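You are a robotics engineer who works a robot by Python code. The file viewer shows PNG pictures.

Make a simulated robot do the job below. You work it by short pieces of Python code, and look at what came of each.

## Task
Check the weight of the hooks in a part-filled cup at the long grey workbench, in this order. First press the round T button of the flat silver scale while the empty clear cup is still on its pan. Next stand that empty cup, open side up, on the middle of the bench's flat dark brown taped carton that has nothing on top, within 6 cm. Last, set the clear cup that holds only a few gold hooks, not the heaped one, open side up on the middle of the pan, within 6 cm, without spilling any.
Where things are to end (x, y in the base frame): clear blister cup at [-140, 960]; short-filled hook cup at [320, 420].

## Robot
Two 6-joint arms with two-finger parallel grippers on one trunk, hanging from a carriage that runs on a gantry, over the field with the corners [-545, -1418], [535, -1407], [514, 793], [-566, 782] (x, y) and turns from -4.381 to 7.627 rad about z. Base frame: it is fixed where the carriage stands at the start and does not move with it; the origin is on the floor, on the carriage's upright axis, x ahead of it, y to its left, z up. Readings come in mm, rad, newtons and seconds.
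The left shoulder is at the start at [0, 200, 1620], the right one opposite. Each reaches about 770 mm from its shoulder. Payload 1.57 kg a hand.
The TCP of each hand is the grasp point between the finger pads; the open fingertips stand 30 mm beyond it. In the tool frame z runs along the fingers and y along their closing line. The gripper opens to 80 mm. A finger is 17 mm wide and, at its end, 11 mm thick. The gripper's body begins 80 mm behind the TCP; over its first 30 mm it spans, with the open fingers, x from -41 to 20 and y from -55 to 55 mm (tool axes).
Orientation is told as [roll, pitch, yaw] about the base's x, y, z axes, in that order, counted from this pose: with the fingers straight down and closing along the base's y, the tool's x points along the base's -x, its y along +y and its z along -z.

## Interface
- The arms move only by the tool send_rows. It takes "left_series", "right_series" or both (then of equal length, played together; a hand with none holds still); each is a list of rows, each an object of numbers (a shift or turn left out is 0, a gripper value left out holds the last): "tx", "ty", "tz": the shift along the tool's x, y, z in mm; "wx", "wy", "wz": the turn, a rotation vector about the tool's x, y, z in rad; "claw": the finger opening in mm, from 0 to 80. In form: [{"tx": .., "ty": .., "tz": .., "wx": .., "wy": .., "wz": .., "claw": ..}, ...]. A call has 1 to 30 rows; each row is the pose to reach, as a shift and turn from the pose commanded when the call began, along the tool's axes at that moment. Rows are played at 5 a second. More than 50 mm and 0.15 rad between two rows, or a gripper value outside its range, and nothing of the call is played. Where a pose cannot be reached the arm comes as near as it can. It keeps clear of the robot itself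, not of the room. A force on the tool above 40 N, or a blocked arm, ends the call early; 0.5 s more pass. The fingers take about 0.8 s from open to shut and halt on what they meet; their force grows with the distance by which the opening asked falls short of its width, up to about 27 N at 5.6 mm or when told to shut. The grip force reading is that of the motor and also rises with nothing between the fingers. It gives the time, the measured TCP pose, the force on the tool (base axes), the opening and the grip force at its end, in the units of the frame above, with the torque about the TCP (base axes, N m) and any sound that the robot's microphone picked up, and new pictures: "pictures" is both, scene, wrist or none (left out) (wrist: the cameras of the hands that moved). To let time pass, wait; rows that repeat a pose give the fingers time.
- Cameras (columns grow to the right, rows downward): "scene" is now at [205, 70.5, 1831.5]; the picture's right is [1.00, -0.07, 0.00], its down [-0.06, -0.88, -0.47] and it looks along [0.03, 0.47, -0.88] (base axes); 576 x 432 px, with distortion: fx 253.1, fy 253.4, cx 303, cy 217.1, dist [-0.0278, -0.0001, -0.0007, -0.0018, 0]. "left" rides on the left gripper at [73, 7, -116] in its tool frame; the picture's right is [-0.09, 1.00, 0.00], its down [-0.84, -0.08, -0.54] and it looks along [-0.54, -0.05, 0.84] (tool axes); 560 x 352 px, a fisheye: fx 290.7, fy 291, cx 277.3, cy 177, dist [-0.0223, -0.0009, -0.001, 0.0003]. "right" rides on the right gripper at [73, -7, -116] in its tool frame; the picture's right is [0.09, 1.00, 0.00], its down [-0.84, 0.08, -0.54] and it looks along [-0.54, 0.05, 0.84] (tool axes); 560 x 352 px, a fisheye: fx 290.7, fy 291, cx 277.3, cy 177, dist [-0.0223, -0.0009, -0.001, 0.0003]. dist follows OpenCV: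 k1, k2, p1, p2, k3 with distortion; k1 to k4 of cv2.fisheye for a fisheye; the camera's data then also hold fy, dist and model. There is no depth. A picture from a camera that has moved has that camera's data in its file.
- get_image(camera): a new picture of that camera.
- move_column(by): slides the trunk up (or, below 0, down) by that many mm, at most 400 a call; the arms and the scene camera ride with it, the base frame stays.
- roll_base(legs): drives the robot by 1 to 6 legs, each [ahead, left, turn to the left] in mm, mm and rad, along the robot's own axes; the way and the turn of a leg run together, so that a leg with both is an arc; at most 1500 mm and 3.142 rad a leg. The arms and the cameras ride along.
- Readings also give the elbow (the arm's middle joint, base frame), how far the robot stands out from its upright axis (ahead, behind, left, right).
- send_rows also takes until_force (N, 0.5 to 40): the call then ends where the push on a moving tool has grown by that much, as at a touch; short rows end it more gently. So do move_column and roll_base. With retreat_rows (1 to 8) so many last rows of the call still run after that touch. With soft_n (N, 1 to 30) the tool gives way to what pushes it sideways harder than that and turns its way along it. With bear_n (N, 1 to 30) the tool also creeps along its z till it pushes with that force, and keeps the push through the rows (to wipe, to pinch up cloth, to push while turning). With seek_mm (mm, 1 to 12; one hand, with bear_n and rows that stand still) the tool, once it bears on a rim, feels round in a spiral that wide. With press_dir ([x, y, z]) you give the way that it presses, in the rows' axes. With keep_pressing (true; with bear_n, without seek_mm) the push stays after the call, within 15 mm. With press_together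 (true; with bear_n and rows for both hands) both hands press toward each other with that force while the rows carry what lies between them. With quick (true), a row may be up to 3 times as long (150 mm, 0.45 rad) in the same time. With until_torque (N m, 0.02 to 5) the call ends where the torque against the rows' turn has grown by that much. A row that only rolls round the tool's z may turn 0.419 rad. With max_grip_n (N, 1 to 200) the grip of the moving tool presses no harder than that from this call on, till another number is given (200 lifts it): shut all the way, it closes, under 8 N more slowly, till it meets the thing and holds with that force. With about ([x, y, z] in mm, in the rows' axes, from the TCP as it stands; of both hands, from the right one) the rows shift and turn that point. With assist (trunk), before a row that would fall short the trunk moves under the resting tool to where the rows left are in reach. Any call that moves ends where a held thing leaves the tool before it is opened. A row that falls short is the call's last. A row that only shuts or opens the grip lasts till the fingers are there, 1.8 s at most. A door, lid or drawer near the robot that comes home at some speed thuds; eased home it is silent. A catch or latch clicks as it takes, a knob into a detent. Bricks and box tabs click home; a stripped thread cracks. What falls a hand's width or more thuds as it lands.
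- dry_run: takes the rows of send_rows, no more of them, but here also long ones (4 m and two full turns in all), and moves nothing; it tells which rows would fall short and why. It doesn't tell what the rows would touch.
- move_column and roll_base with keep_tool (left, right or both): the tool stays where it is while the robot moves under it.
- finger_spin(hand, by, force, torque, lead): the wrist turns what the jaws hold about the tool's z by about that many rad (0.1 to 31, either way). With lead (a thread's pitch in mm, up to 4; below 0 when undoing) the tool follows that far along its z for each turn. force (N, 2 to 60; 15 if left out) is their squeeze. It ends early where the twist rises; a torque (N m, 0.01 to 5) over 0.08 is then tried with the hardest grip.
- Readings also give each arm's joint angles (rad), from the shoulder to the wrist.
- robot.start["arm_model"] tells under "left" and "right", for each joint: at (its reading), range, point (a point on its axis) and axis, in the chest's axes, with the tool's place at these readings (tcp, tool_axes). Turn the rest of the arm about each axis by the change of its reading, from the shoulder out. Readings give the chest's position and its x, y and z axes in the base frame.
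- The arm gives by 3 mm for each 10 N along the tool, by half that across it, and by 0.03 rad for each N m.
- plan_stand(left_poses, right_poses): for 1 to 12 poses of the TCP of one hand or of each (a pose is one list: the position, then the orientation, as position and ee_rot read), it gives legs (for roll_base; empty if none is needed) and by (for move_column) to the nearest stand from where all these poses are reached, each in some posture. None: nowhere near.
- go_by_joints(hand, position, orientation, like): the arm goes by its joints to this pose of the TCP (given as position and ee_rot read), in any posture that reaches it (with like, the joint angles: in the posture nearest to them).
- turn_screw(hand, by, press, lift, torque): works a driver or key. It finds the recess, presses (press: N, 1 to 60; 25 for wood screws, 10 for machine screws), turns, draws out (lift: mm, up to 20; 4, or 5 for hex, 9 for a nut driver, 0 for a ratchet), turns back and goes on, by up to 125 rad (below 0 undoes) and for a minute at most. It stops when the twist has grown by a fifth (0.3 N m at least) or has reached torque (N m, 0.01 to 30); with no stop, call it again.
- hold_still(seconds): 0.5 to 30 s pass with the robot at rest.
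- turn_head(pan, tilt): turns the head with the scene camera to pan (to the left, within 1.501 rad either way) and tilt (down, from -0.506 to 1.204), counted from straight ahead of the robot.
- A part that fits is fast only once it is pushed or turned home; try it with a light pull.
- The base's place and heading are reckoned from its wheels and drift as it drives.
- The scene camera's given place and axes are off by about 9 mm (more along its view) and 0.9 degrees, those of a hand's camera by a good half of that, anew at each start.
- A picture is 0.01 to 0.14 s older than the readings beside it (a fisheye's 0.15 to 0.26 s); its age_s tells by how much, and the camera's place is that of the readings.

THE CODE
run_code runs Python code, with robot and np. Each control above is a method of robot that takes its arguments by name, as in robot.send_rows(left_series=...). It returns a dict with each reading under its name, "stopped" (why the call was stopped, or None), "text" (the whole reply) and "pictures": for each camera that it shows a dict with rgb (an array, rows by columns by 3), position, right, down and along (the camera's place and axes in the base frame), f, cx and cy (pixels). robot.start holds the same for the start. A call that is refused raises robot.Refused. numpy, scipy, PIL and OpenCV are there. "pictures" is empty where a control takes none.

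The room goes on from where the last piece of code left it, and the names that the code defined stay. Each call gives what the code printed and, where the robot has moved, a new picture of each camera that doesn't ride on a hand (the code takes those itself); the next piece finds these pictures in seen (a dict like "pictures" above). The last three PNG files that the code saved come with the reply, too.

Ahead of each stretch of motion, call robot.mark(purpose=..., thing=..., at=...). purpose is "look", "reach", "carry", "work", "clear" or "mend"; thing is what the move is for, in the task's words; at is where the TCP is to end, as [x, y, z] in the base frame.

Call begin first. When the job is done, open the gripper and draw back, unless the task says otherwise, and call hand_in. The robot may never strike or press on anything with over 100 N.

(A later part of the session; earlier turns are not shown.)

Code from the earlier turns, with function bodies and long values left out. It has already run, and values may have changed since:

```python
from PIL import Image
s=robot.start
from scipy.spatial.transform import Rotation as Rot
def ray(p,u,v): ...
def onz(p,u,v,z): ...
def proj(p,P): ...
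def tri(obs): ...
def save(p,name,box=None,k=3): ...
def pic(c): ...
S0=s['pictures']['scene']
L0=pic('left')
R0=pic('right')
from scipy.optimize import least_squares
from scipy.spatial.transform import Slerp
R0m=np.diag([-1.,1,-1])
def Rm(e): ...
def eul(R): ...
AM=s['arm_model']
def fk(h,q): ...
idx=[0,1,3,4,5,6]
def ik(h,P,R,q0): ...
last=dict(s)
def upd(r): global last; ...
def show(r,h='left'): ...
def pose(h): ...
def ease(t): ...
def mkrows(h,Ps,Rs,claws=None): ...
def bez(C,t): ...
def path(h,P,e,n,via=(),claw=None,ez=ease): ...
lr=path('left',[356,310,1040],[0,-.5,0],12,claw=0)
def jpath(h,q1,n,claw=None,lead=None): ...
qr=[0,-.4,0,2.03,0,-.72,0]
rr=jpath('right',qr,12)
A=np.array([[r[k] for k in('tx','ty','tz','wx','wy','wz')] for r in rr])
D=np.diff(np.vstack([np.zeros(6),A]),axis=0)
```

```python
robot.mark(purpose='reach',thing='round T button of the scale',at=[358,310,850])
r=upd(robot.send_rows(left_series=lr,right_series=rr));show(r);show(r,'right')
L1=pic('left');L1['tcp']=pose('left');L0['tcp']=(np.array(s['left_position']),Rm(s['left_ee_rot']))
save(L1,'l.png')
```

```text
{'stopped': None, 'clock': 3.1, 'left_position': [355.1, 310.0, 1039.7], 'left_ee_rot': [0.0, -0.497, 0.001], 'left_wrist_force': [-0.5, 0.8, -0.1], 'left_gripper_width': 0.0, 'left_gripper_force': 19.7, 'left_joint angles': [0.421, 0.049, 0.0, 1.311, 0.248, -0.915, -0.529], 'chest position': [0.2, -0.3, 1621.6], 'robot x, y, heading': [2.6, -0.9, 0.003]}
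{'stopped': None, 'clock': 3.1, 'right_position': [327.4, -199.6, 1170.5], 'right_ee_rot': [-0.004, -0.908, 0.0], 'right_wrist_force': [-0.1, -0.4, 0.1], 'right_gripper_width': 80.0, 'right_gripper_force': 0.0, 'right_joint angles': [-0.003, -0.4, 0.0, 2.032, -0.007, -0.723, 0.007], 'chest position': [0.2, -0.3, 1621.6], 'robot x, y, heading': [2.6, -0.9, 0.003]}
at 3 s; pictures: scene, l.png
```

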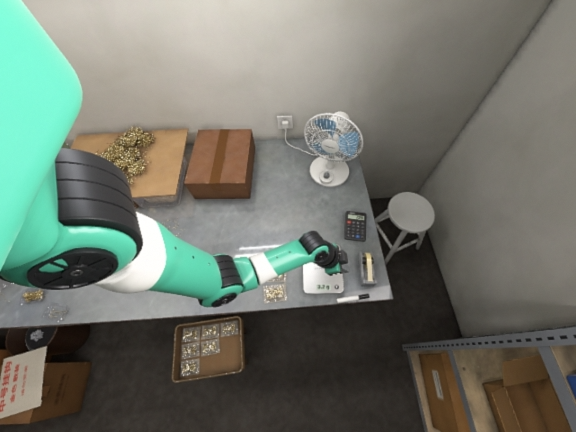

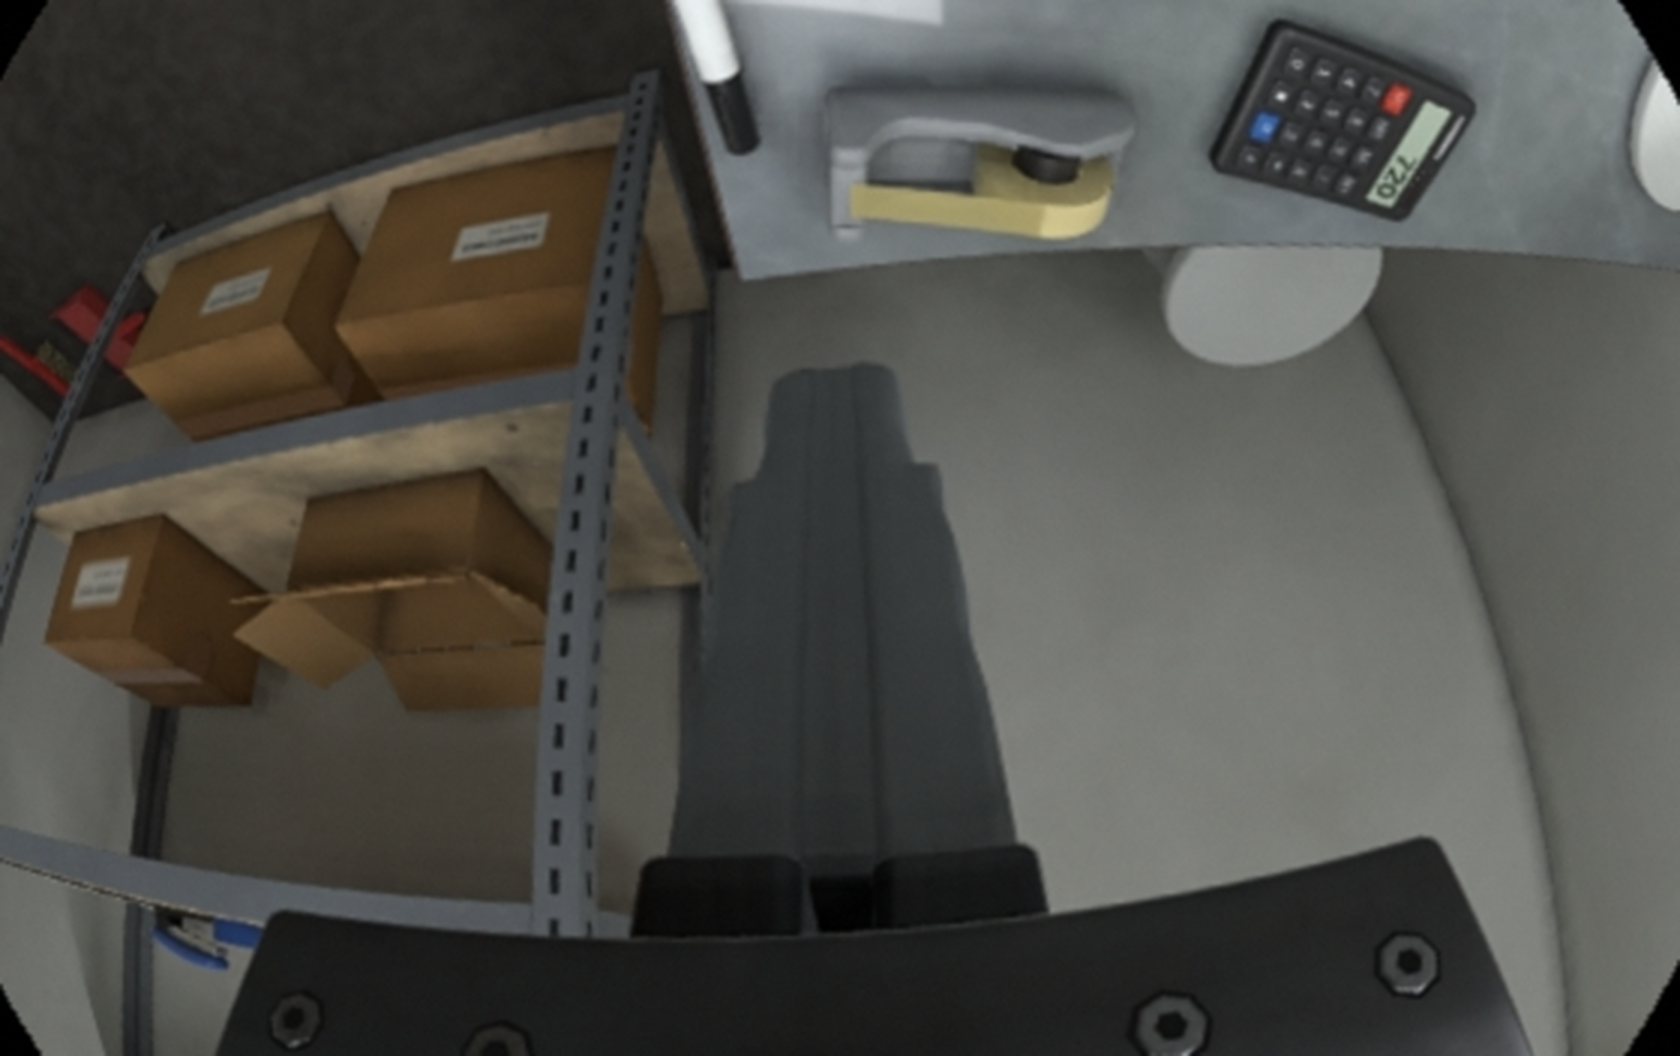

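```python
S1=seen['scene']
r=upd(robot.move_column(by=-190));show(r)
L2=pic('left');L2['tcp']=pose('left');S2=pic('scene')
save(L2,'l.png');save(S2,'s.png')
print(proj(L2,[366,310,755])*3)
```

```text
{'stopped': None, 'clock': 6.0, 'left_position': [353.4, 310.3, 850.1], 'left_ee_rot': [0.0, -0.497, 0.001], 'left_wrist_force': [1.0, 0.3, -0.2], 'left_gripper_width': 0.0, 'left_gripper_force': 19.6, 'left_joint angles': [0.421, 0.051, 0.0, 1.302, 0.25, -0.906, -0.531], 'chest position': [0.4, -0.3, 1432.4], 'robot x, y, heading': [2.6, -0.9, 0.003]}
[[813.595 188.913]]
at 6 s; pictures: scene, l.png, s.png
```

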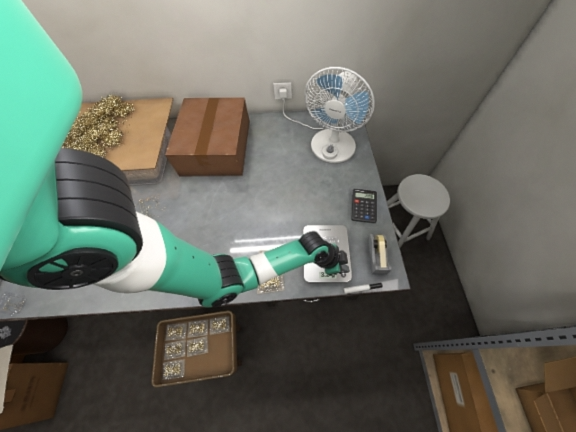

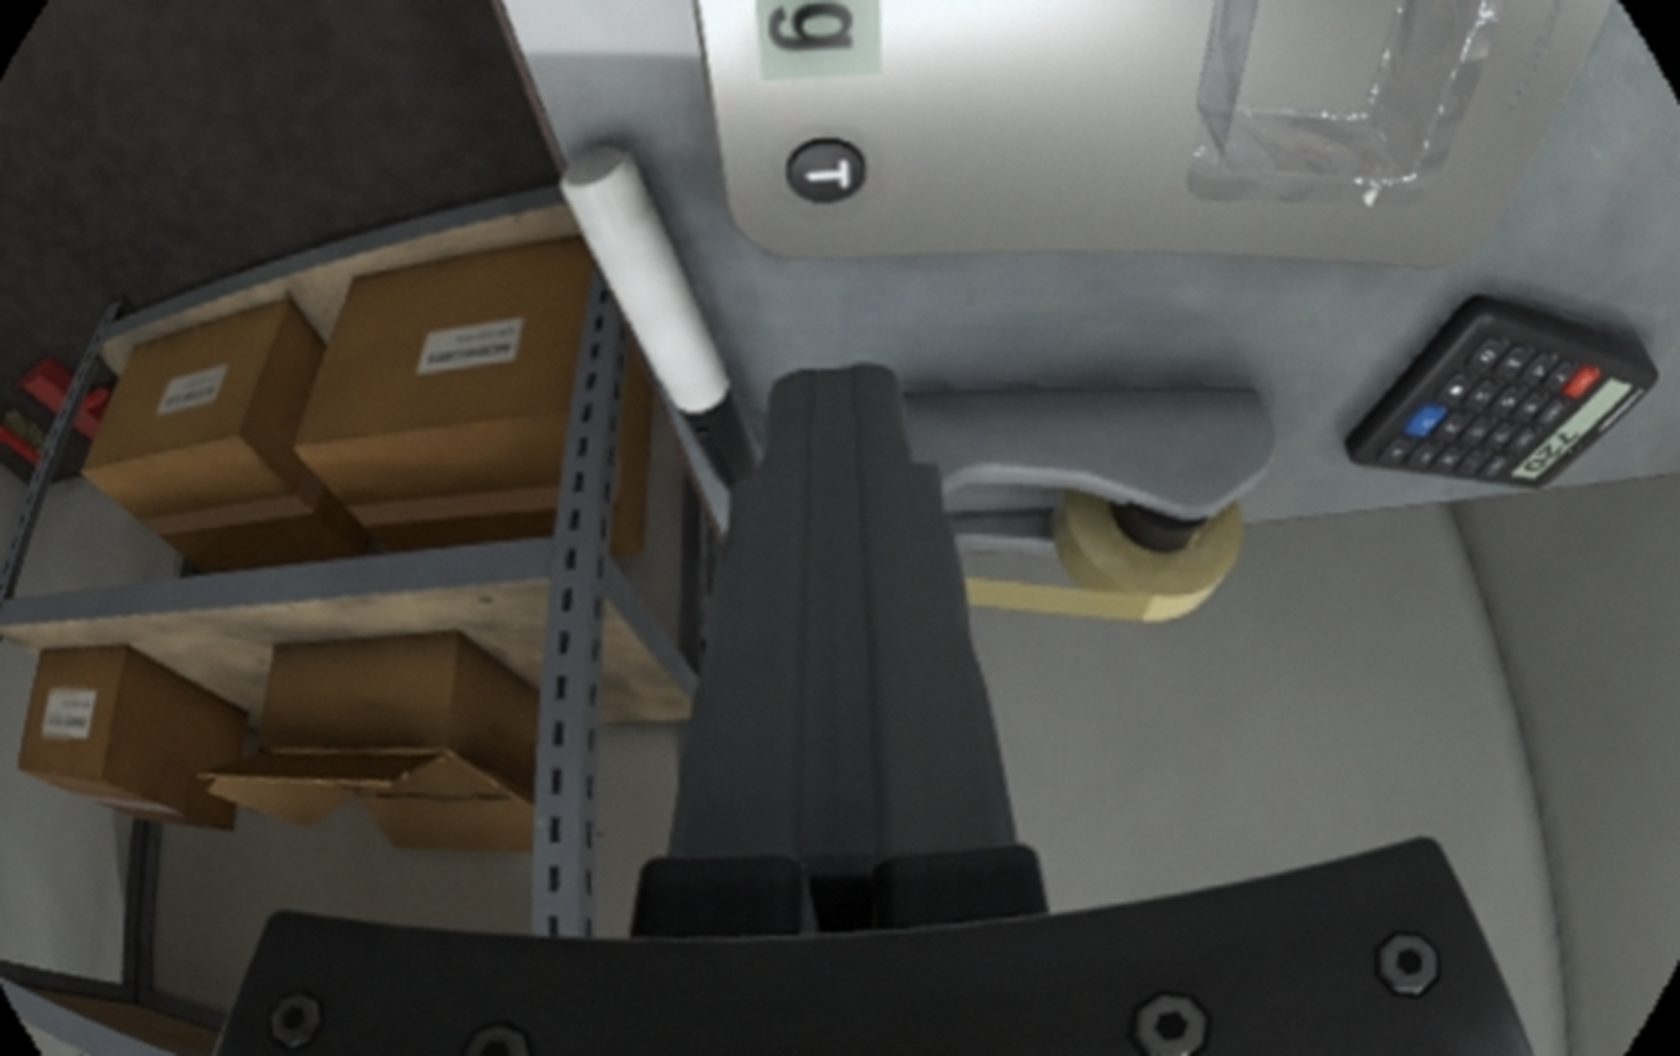

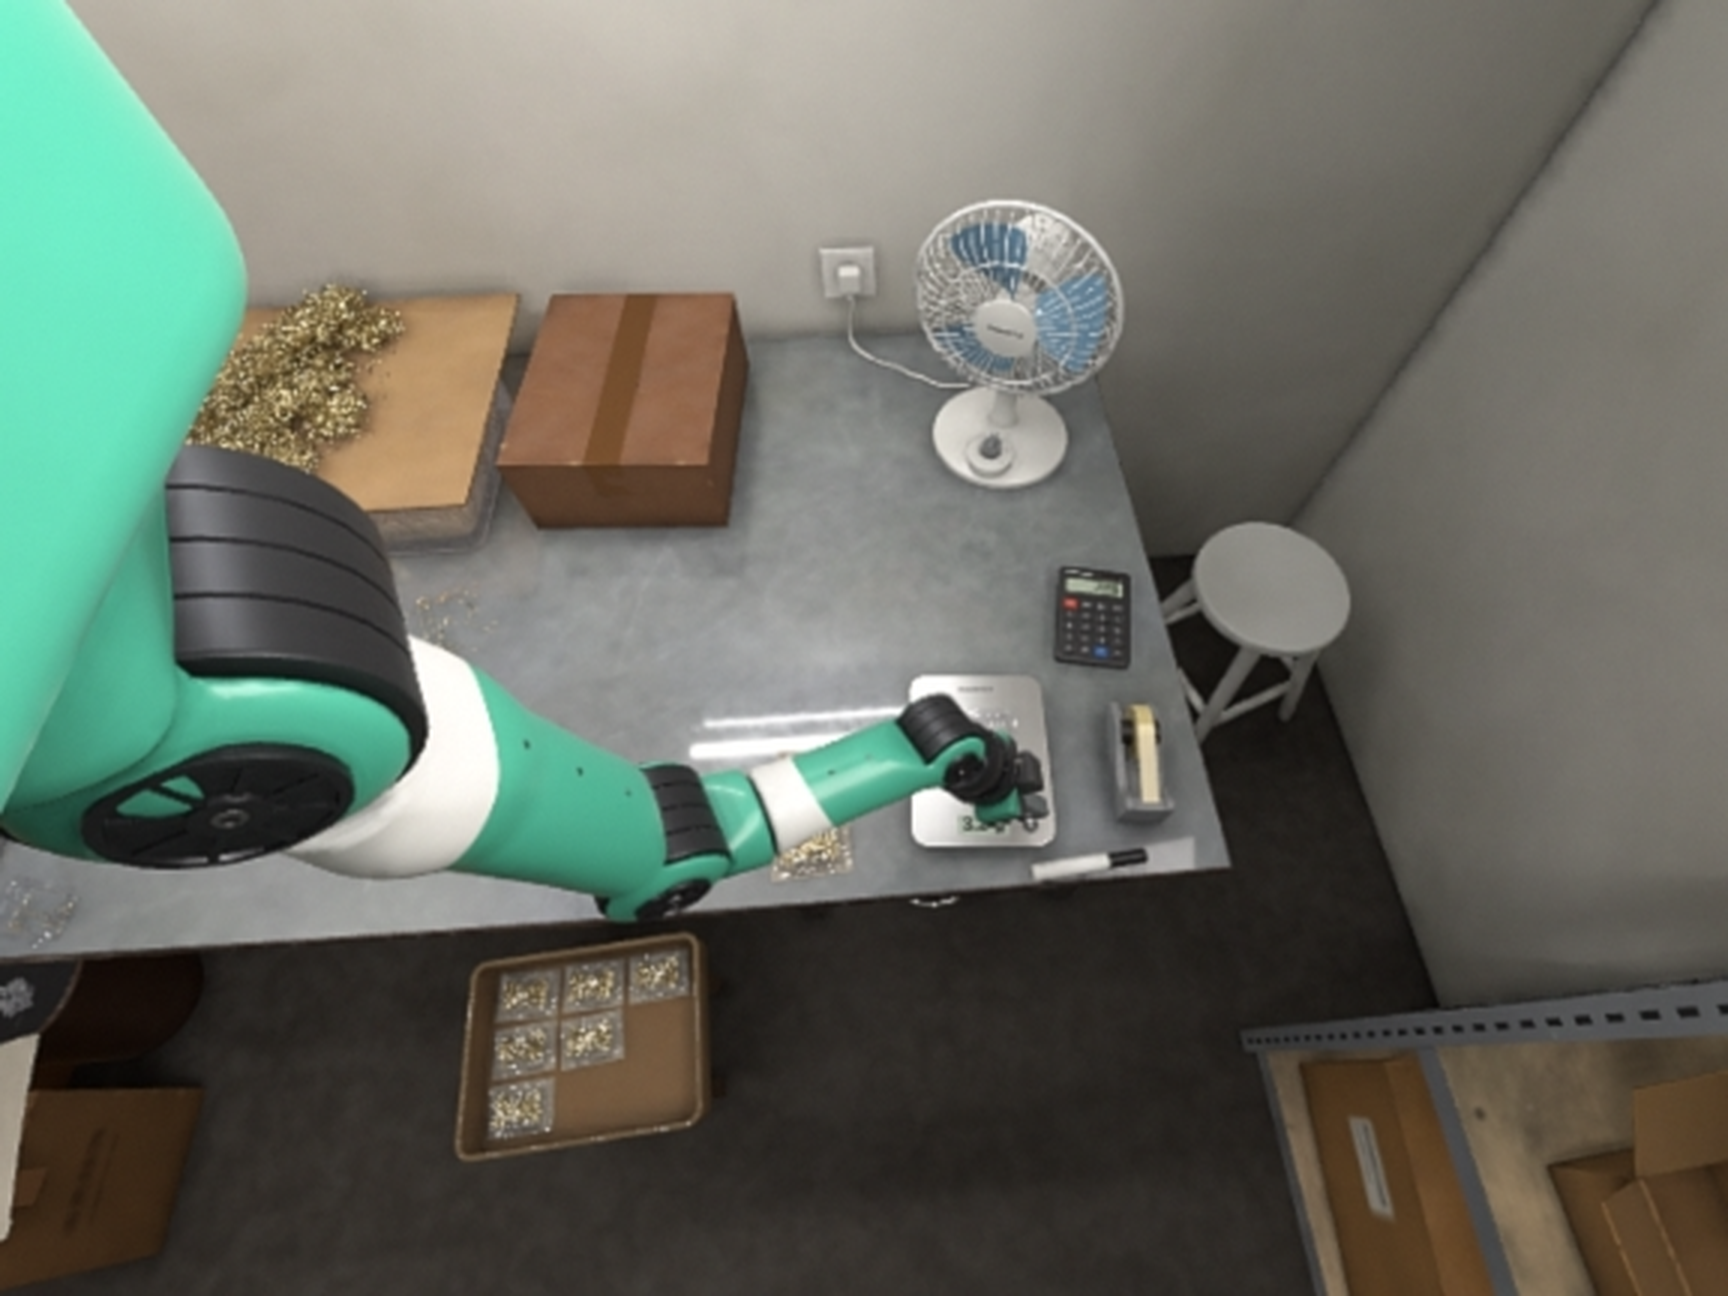

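```python
def c3(u,v): return ((u+.5)/3-.5,(v+.5)/3-.5)
obs={'T':{0:(1084,177),2:(826,170)},'blue':{0:(1386,335),1:(1265,128),2:(1425,420)},'red':{0:(1490,311),1:(1396,100),2:(1582,381)},
'corner':{0:(942,440),1:(744,279)},'l1':{0:(603,309),1:(501,237),2:(470,346)},'l2':{0:(319,348),1:(236,291),2:(192,390)},
'l3':{0:(195,644),1:(100,583),2:(69,713)},'knot':{0:(646,512),1:(513,427),2:(487,599)},'d1':{0:(1068,131),2:(762,79)},'d2':{0:(1120,135),2:(881,73)},
'b1':{0:(441,395),1:(337,322),2:(297,447)},'b2':{0:(203,425),1:(127,368),2:(84,472)},'gl':{0:(1340,197),2:(1369,197)}}
Ls=[L0,L1,L2]
def corr(p,c):
    P,R=p['tcp'];q=dict(p);dR=R@Rot.from_rotvec(c[:3]).as_matrix()@R.T
    for k in('right','down','along'): q[k]=dR@np.array(p[k])
    q['position']=np.array(p['position'])+R@c[3:6];return q
names=list(obs)
X0=np.array([tri([(Ls[i],*c3(*uv)) for i,uv in obs[n].items()])[0] for n in names])
for n,x in zip(names,X0): print(n,x,tri([(Ls[i],*c3(*uv)) for i,uv in obs[n].items()])[1])
def tp(p,v): return p['tcp'][0]+p['tcp'][1]@np.array(v,float)
print('tip pred',proj(L2,tp(L2,[8.5,0,30]))*3+1,proj(L0,tp(L0,[8.5,-40,30]))*3+1,proj(L0,tp(L0,[8.5,40,30]))*3+1)
save(L0,'a.png',(150,100,420,200),6);save(L2,'b.png',(230,30,330,170),9)
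```

```text
T [357.223 313.341 757.968] [array([0. , 0.4]), array([ 0. , -0.9])]
blue [478.817 536.912 754.667] [array([-0.3,  0.7]), array([ 0.6, -0.6]), array([-0.4, -0.5])]
red [448.621 610.988 757.887] [array([-0.4,  0.7]), array([ 0.6, -0.5]), array([-0.3, -0.6])]
corner [586.105 253.176 742.359] [array([-0.3,  0.4]), array([ 0.4, -0.4])]
l1 [ 910.86  -130.296  264.88 ] [array([0.1, 0.1]), array([0.1, 0.1]), array([-0.2, -0.2])]
l2 [ 906.231 -604.858  244.573] [array([ 0.1, -0. ]), array([-0. ,  0.2]), array([-0.1, -0.2])]
l3 [ 950.736 -732.477  703.858] [array([0.1, 0.1]), array([0.1, 0.1]), array([-0.2, -0.2])]
knot [885.82  -36.187 600.293] [array([0.2, 0.4]), array([0.4, 0.1]), array([-0.6, -0.5])]
d1 [330.227 302.615 758.783] [array([-0.1,  0.5]), array([ 0.2, -1.1])]
d2 [332.45  326.944 757.931] [array([-0. ,  0.2]), array([ 0.1, -0.5])]
b1 [ 891.562 -335.516  390.167] [array([ 0.4, -0.4]), array([0.3, 0.7]), array([-0.8, -0.3])]
b2 [ 903.156 -811.798  353.467] [array([ 0.4, -0.4]), array([-0.2,  0.6]), array([-0.2, -0.2])]
gl [348.203 437.236 778.777] [array([0.2, 0.9]), array([-0.3, -1.9])]
tip pred [[824.206 387.888]] [[614.385 421.77 ]] [[1039.59  385.58]]
at 6 s; pictures: a.png, b.png
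```

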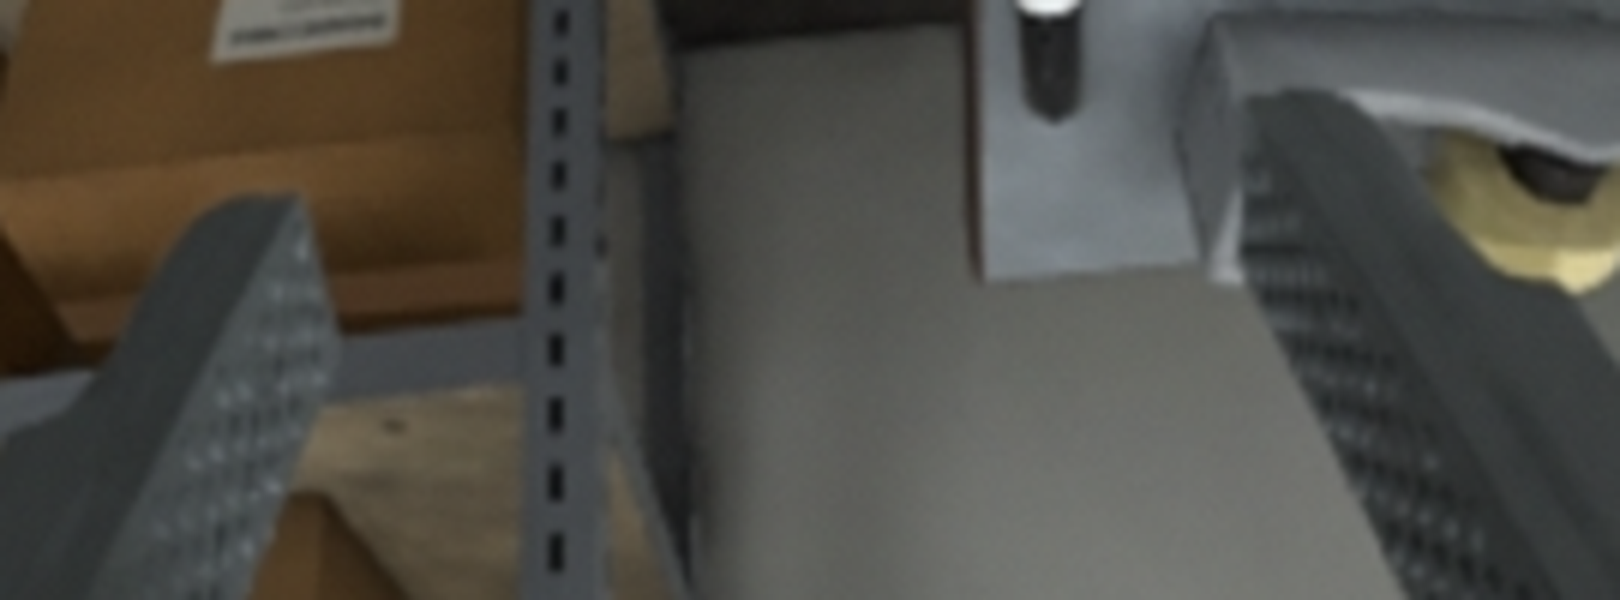

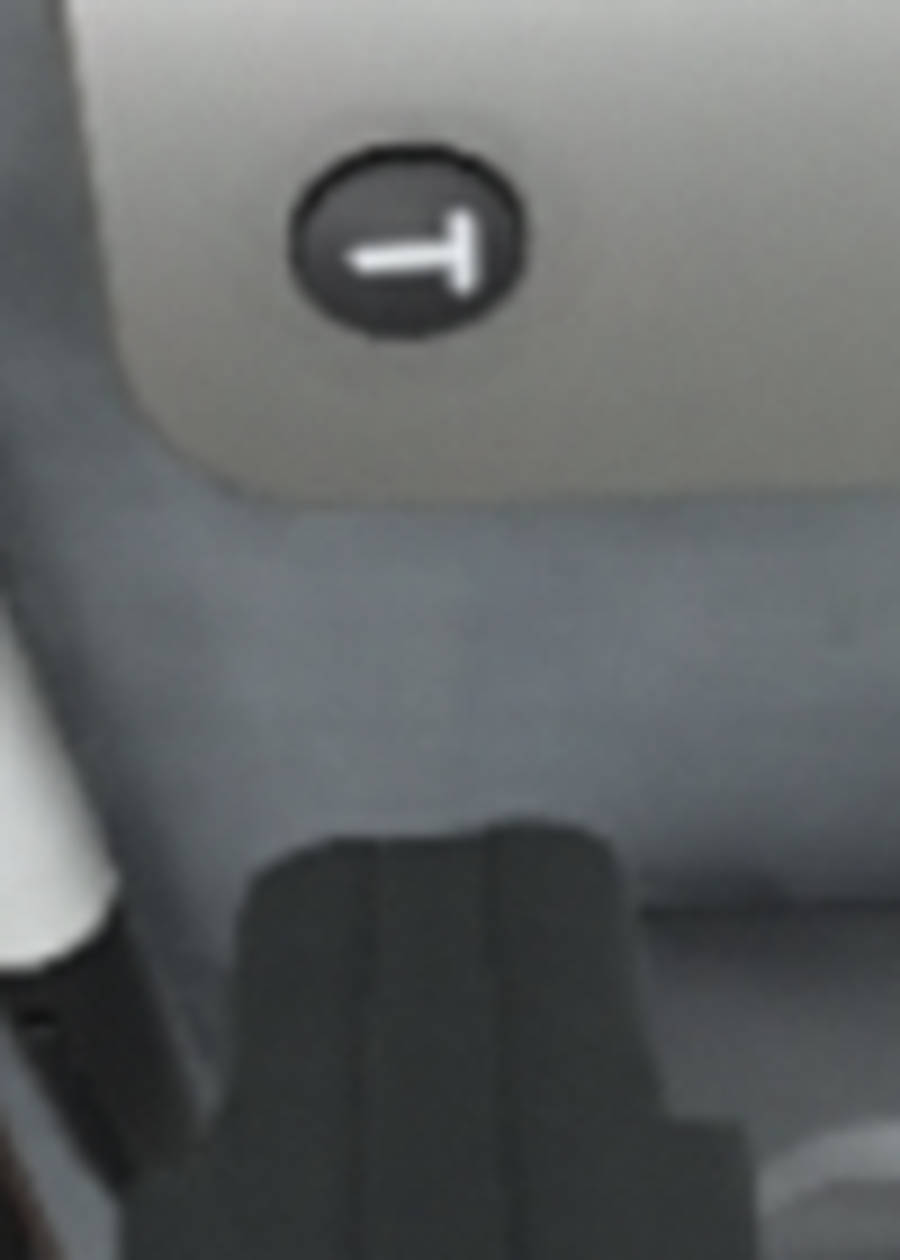

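```python
R0['tcp']=(np.array(s['right_position']),Rm(s['right_ee_rot']))
for v in ([8.5,-40,30],[-8.5,-40,30],[8.5,40,30],[-8.5,40,30]): print(v,proj(R0,tp(R0,v))*3+1)
fing=[(0,[8.5,-40,30],(199.4,132.3)),(0,[8.5,40,30],(357.9,115.8)),(0,[-8.5,-40,30],(206.3,157.1)),(0,[-8.5,40,30],(356.8,146.3)),(2,[8.5,0,30],(230+432/9-.44,30+835/9-.44))]
def res(x):
    c=x[:6];X=x[6:].reshape(-1,3);Q=[corr(p,c) for p in Ls];o=[]
    for n,P in zip(names,X):
        for i,uv in obs[n].items(): o+=list((proj(Q[i],P)[0]-c3(*uv))/.5)
    for i,v,uv in fing: o+=list((proj(Q[i],tp(Q[i],v))[0]-uv)/1.)
    o+=list(c[:3]/.01)+list(c[3:]/12)
    return np.array(o)
o=least_squares(res,np.r_[np.zeros(6),X0.ravel()],x_scale=np.r_[[.01]*3,[5]*(3+X0.size)])
CL=o.x[:6];print(CL,np.abs(o.fun).max(),o.fun[-16:])
XB=dict(zip(names,o.x[6:].reshape(-1,3)))
for n in ('T','d1','d2','gl','corner','blue','red'): print(n,XB[n])
cov=np.linalg.inv(o.jac.T@o.jac);print(np.sqrt(np.diag(cov))[:9])
save(R0,'a.png',(150,100,420,200),6)
```

```text
[8.5, -40, 30] [[618.258 389.763]]
[-8.5, -40, 30] [[620.41  469.711]]
[8.5, 40, 30] [[1043.925  425.257]]
[-8.5, 40, 30] [[1026.328  502.009]]
[ -0.006  -0.003   0.008 -10.87   -3.192  13.023] 4.258353707572667 [ 0.48  -0.497 -0.757  1.163  0.521  3.345 -0.424  0.59   0.129 -4.258 -0.577 -0.273  0.786 -0.906 -0.266  1.085]
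T [371.818 311.053 755.174]
d1 [345.063 300.546 756.087]
d2 [346.451 324.371 756.442]
gl [375.884 445.673 762.434]
corner [602.13  251.276 737.821]
blue [497.406 535.714 750.737]
red [467.262 609.911 754.708]
[0.003 0.002 0.003 0.559 0.569 0.907 2.358 0.453 2.948]
at 6 s; pictures: a.png
```

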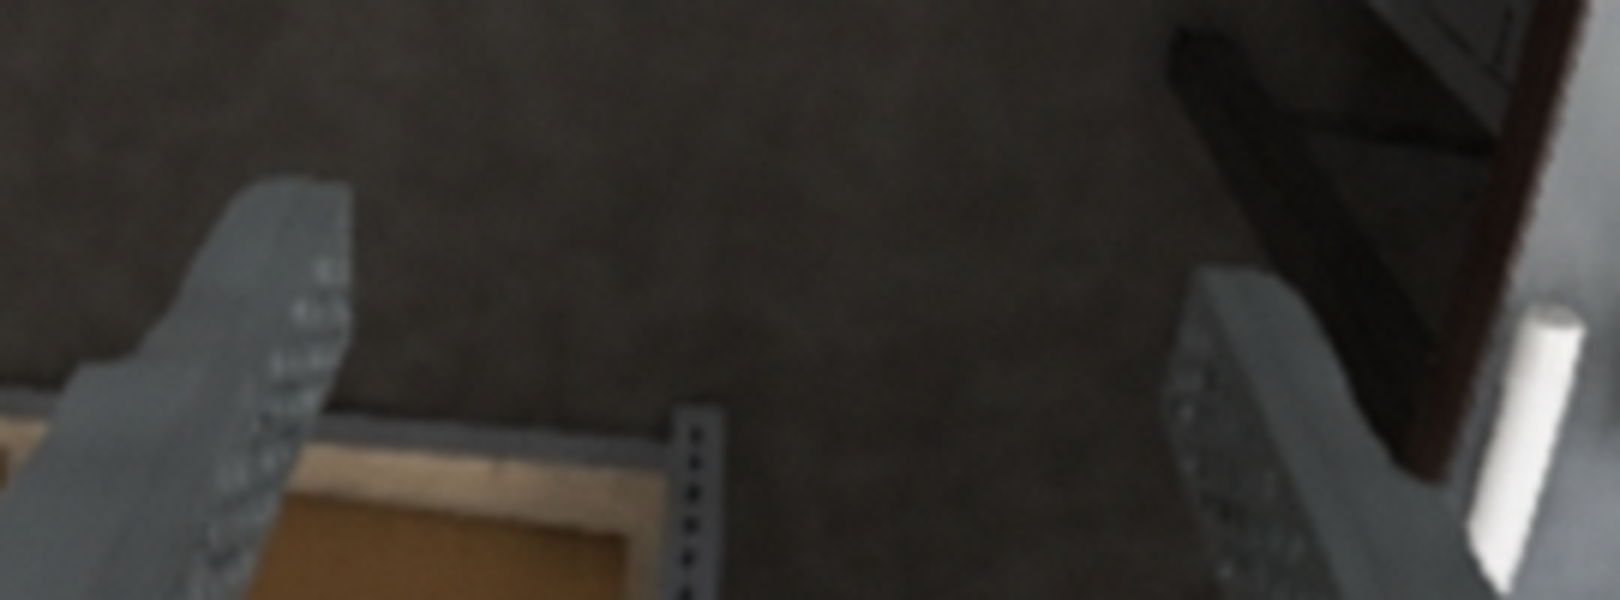

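```python
del obs['gl'];names=list(obs);X0=np.array([XB[n] for n in names])
fing=[(i,[np.sign(v[0])*7.3,v[1],v[2]],uv) for i,v,uv in fing]
o=least_squares(res,np.r_[CL,X0.ravel()],x_scale=np.r_[[.01]*3,[5]*(3+X0.size)])
CL=o.x[:6];XB=dict(zip(names,o.x[6:].reshape(-1,3)));print(CL,XB['T'],XB['d1'],XB['corner'],np.abs(o.fun).max())
off=Rm([0,-.5,0])@np.array([7,0,30.]);print(off)
tgt=XB['T']-off;print(tgt)
robot.mark(purpose='reach',thing='round T button of the scale',at=[float(v) for v in tgt+[0,0,11]])
r=upd(robot.send_rows(left_series=path('left',tgt+[0,0,11],[0,-.5,0],6)));show(r)
def lp():
    p=pic('left');p['tcp']=pose('left');return p
L3=lp();save(L3,'l.png');print(proj(corr(L3,CL),XB['T'])*3+1)
```

```text
[ -0.004  -0.001   0.008 -11.735  -2.999  13.689] [373.341 310.956 753.869] [346.426 300.417 754.854] [603.033 250.693 736.749] 2.705771236059533
[  8.24    0.    -29.683]
[365.102 310.956 783.553]
{'stopped': None, 'clock': 7.7, 'left_position': [365.6, 310.8, 794.3], 'left_ee_rot': [-0.001, -0.499, 0.001], 'left_wrist_force': [0.1, -0.8, -0.6], 'left_gripper_width': 0.0, 'left_gripper_force': 19.8, 'left_joint angles': [0.405, 0.213, 0.0, 0.822, 0.342, -0.597, -0.646], 'chest position': [-0.1, 0.3, 1431.0], 'robot x, y, heading': [2.6, -0.9, 0.003]}
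[[843.666 321.077]]
at 8 s; pictures: scene, l.png
```

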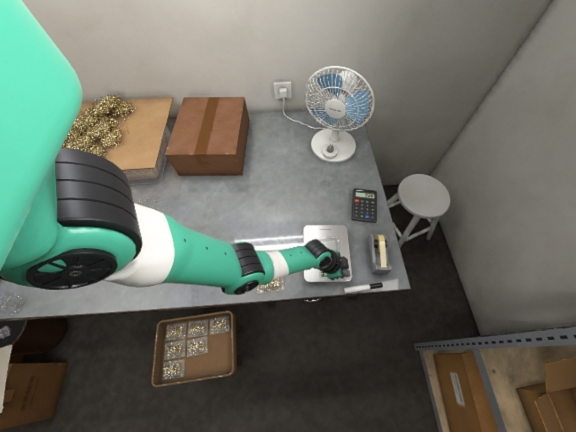

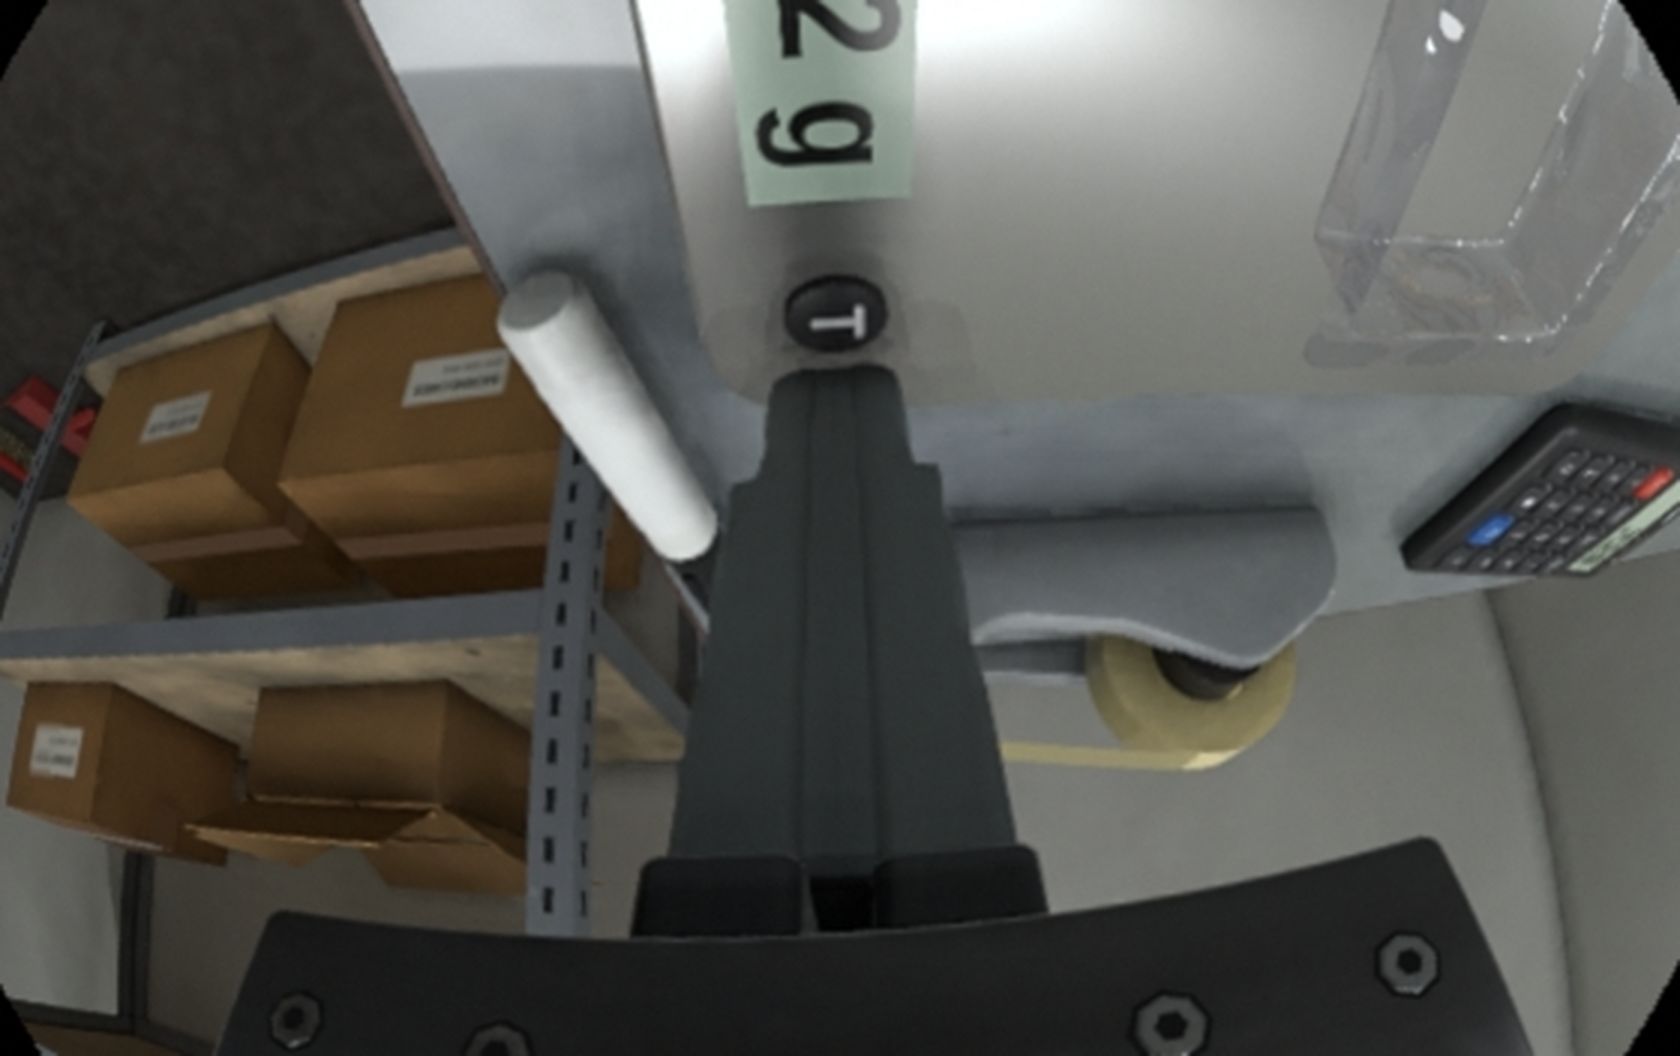

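```python
P0,Rc=pose('left')
zs=[-3,-6,-8,-9.5,-11,-12.5,-14,-15.5,-17,-18.5,-20,-12,5,14]
Ps=[P0+[-1*min(1,(i+1)/3),-.7*min(1,(i+1)/3),z] for i,z in enumerate(zs)]
rows=mkrows('left',Ps,[Rc]*len(Ps))
robot.mark(purpose='work',thing='round T button of the scale',at=[364.6,310.1,783.0])
r=upd(robot.send_rows(left_series=rows,until_force=5,retreat_rows=3));print(r['text'])
L4=lp();save(L4,'l.png');S4=pic('scene');save(S4,'s.png',(280,210,400,300),9)
```

```text
clock: 10.2
left_position: [365.7, 310.0, 823.0]
left_ee_rot: [0.002, -0.504, 0.0]
left_wrist_force: [0.7, -0.1, 1.2]
left_moment: [0.02, 0.0, 0.05]
left_gripper_width: 0.0
left_gripper_force: 19.9
left_joint angles: [0.405, 0.124, 0.0, 1.093, 0.274, -0.766, -0.56]
left_elbow: [64.1, 225.2, 1132.9]
right_position: [327.8, -199.3, 981.6]
right_ee_rot: [-0.005, -0.908, 0.002]
right_wrist_force: [1.0, 0.1, -0.4]
right_moment: [0.02, 0.01, -0.01]
right_gripper_width: 80.0
right_gripper_force: 0.0
right_joint angles: [-0.007, -0.398, 0.0, 2.033, -0.012, -0.728, 0.01]
right_elbow: [-85.2, -199.0, 1138.0]
left joints allow a turn about the tool's z of: [2.443, -3.491]
a touch in row 5; it went on from row 12
trunk travel left (down, up): [-429.0, 207.0]
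robot x, y, heading: [2.6, -0.9, 0.003]
stands out: [387.0, 138.0, 360.0, 263.0]
chest position: [-0.1, 0.3, 1431.0]
chest axes: [[1.0, 0.0, 0.0], [0.0, 1.0, 0.0], [0.0, 0.0, 1.0]]
head pan, tilt: [1.499, 1.079]
heard: click
at 10 s; pictures: scene, l.png, s.png
```

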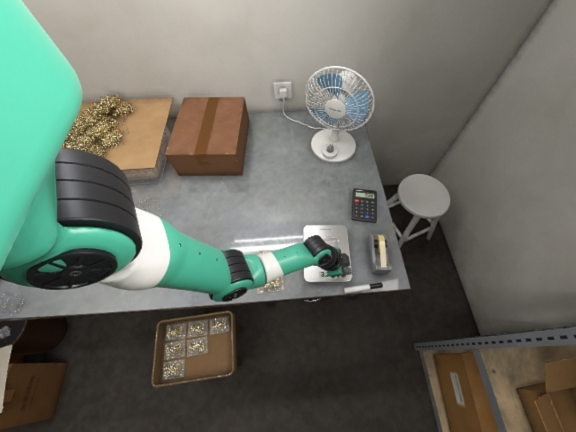

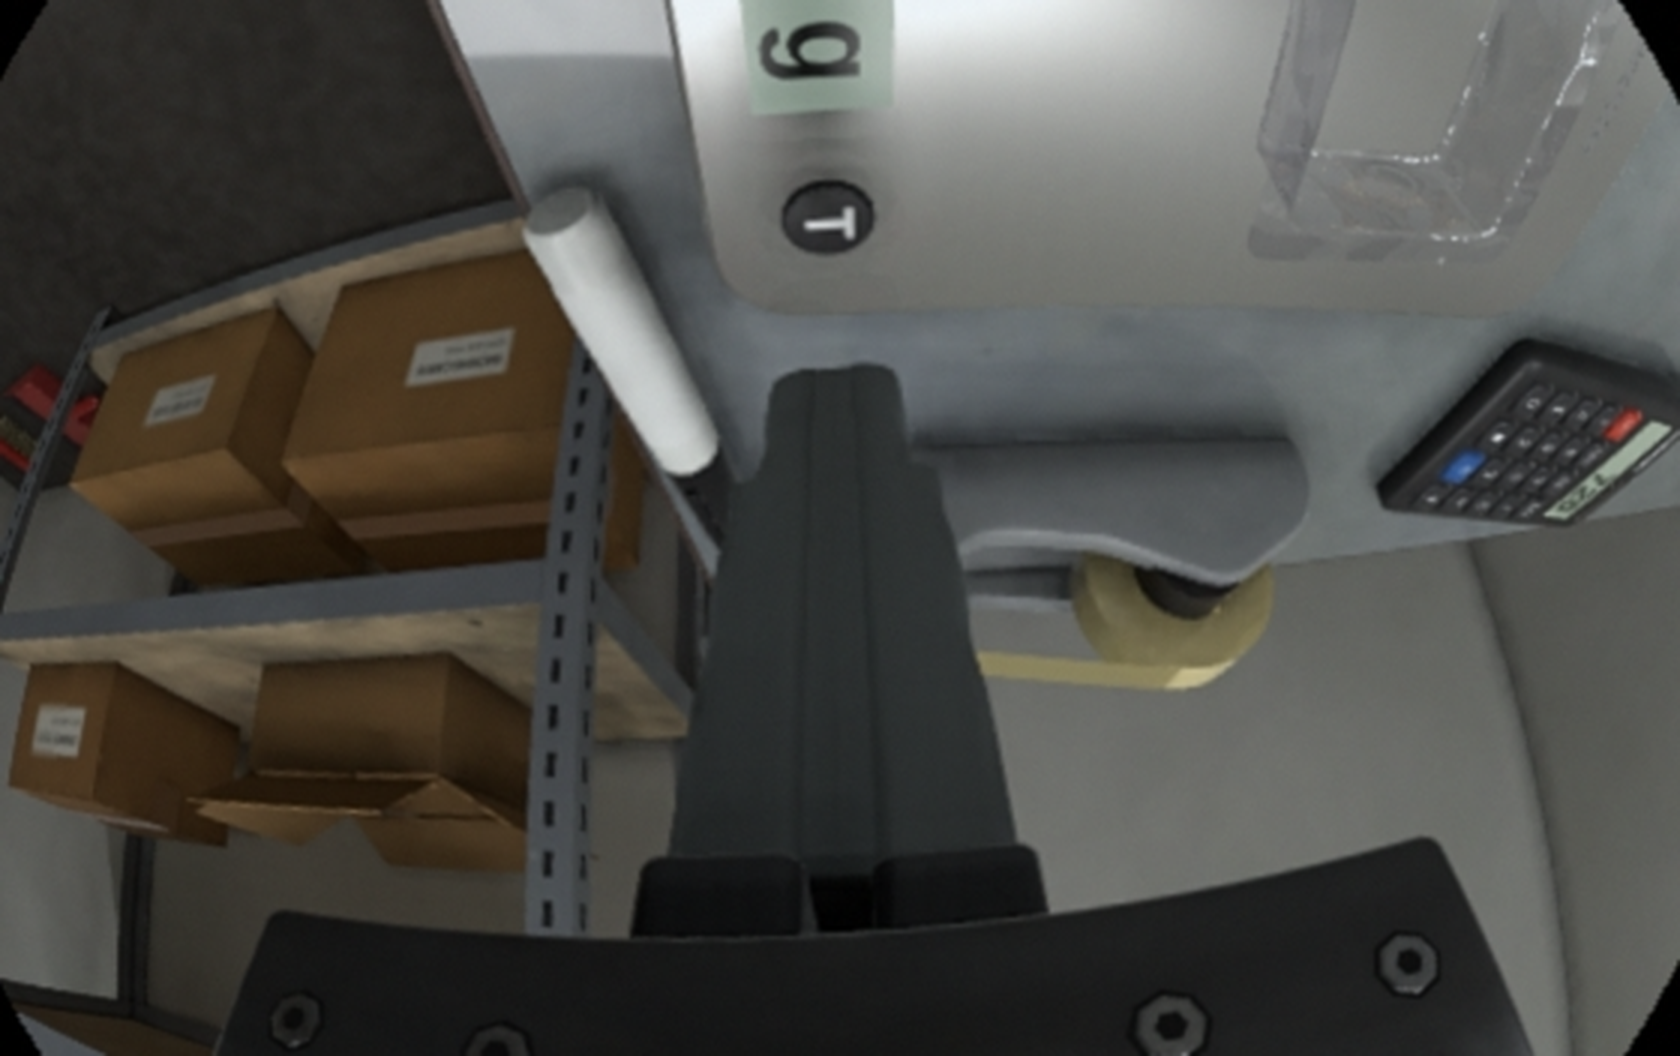

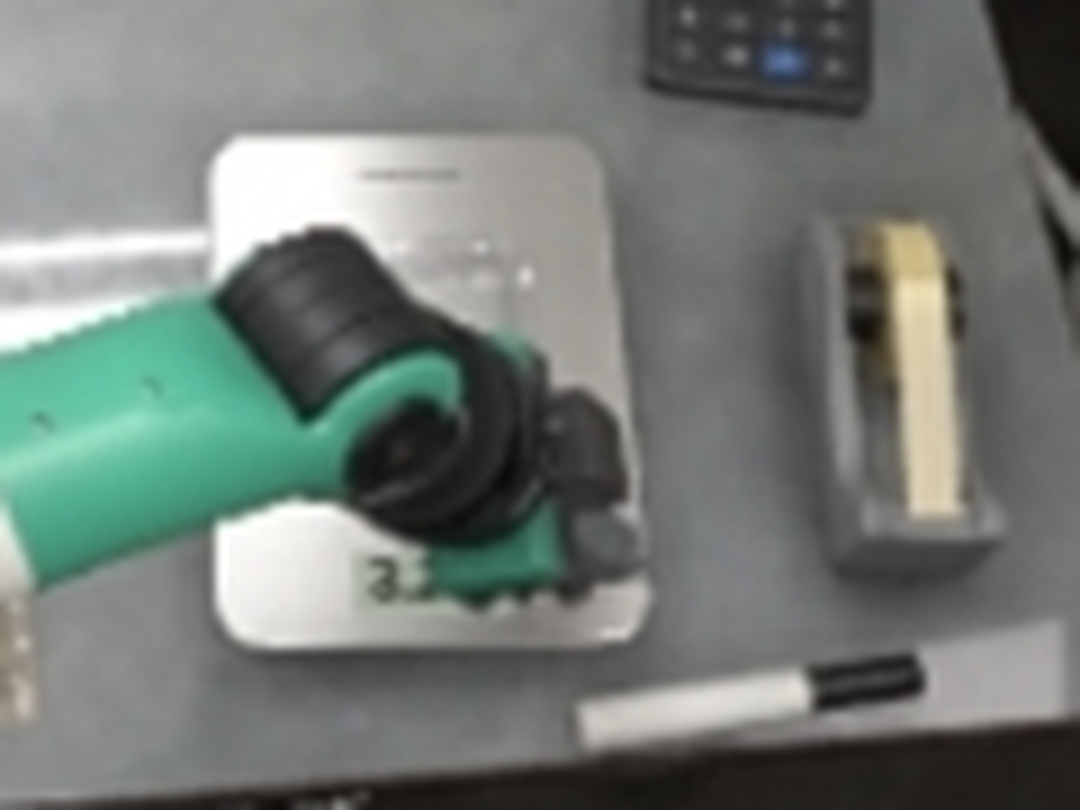

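```python
import time
time.sleep(2.0)
S5=pic('scene');L5=lp()
save(S5,'s.png',(300,250,370,295),14)
a=Image.fromarray(np.hstack([L2['rgb'][0:110,235:320],L3['rgb'][15:125,235:320],L5['rgb'][0:110,235:320]])).resize((255*6,660),Image.LANCZOS);a.save('l.png')
print(robot.get_image(camera='scene').get('text'))
```

```text
taken
at 10 s; pictures: s.png, l.png
```

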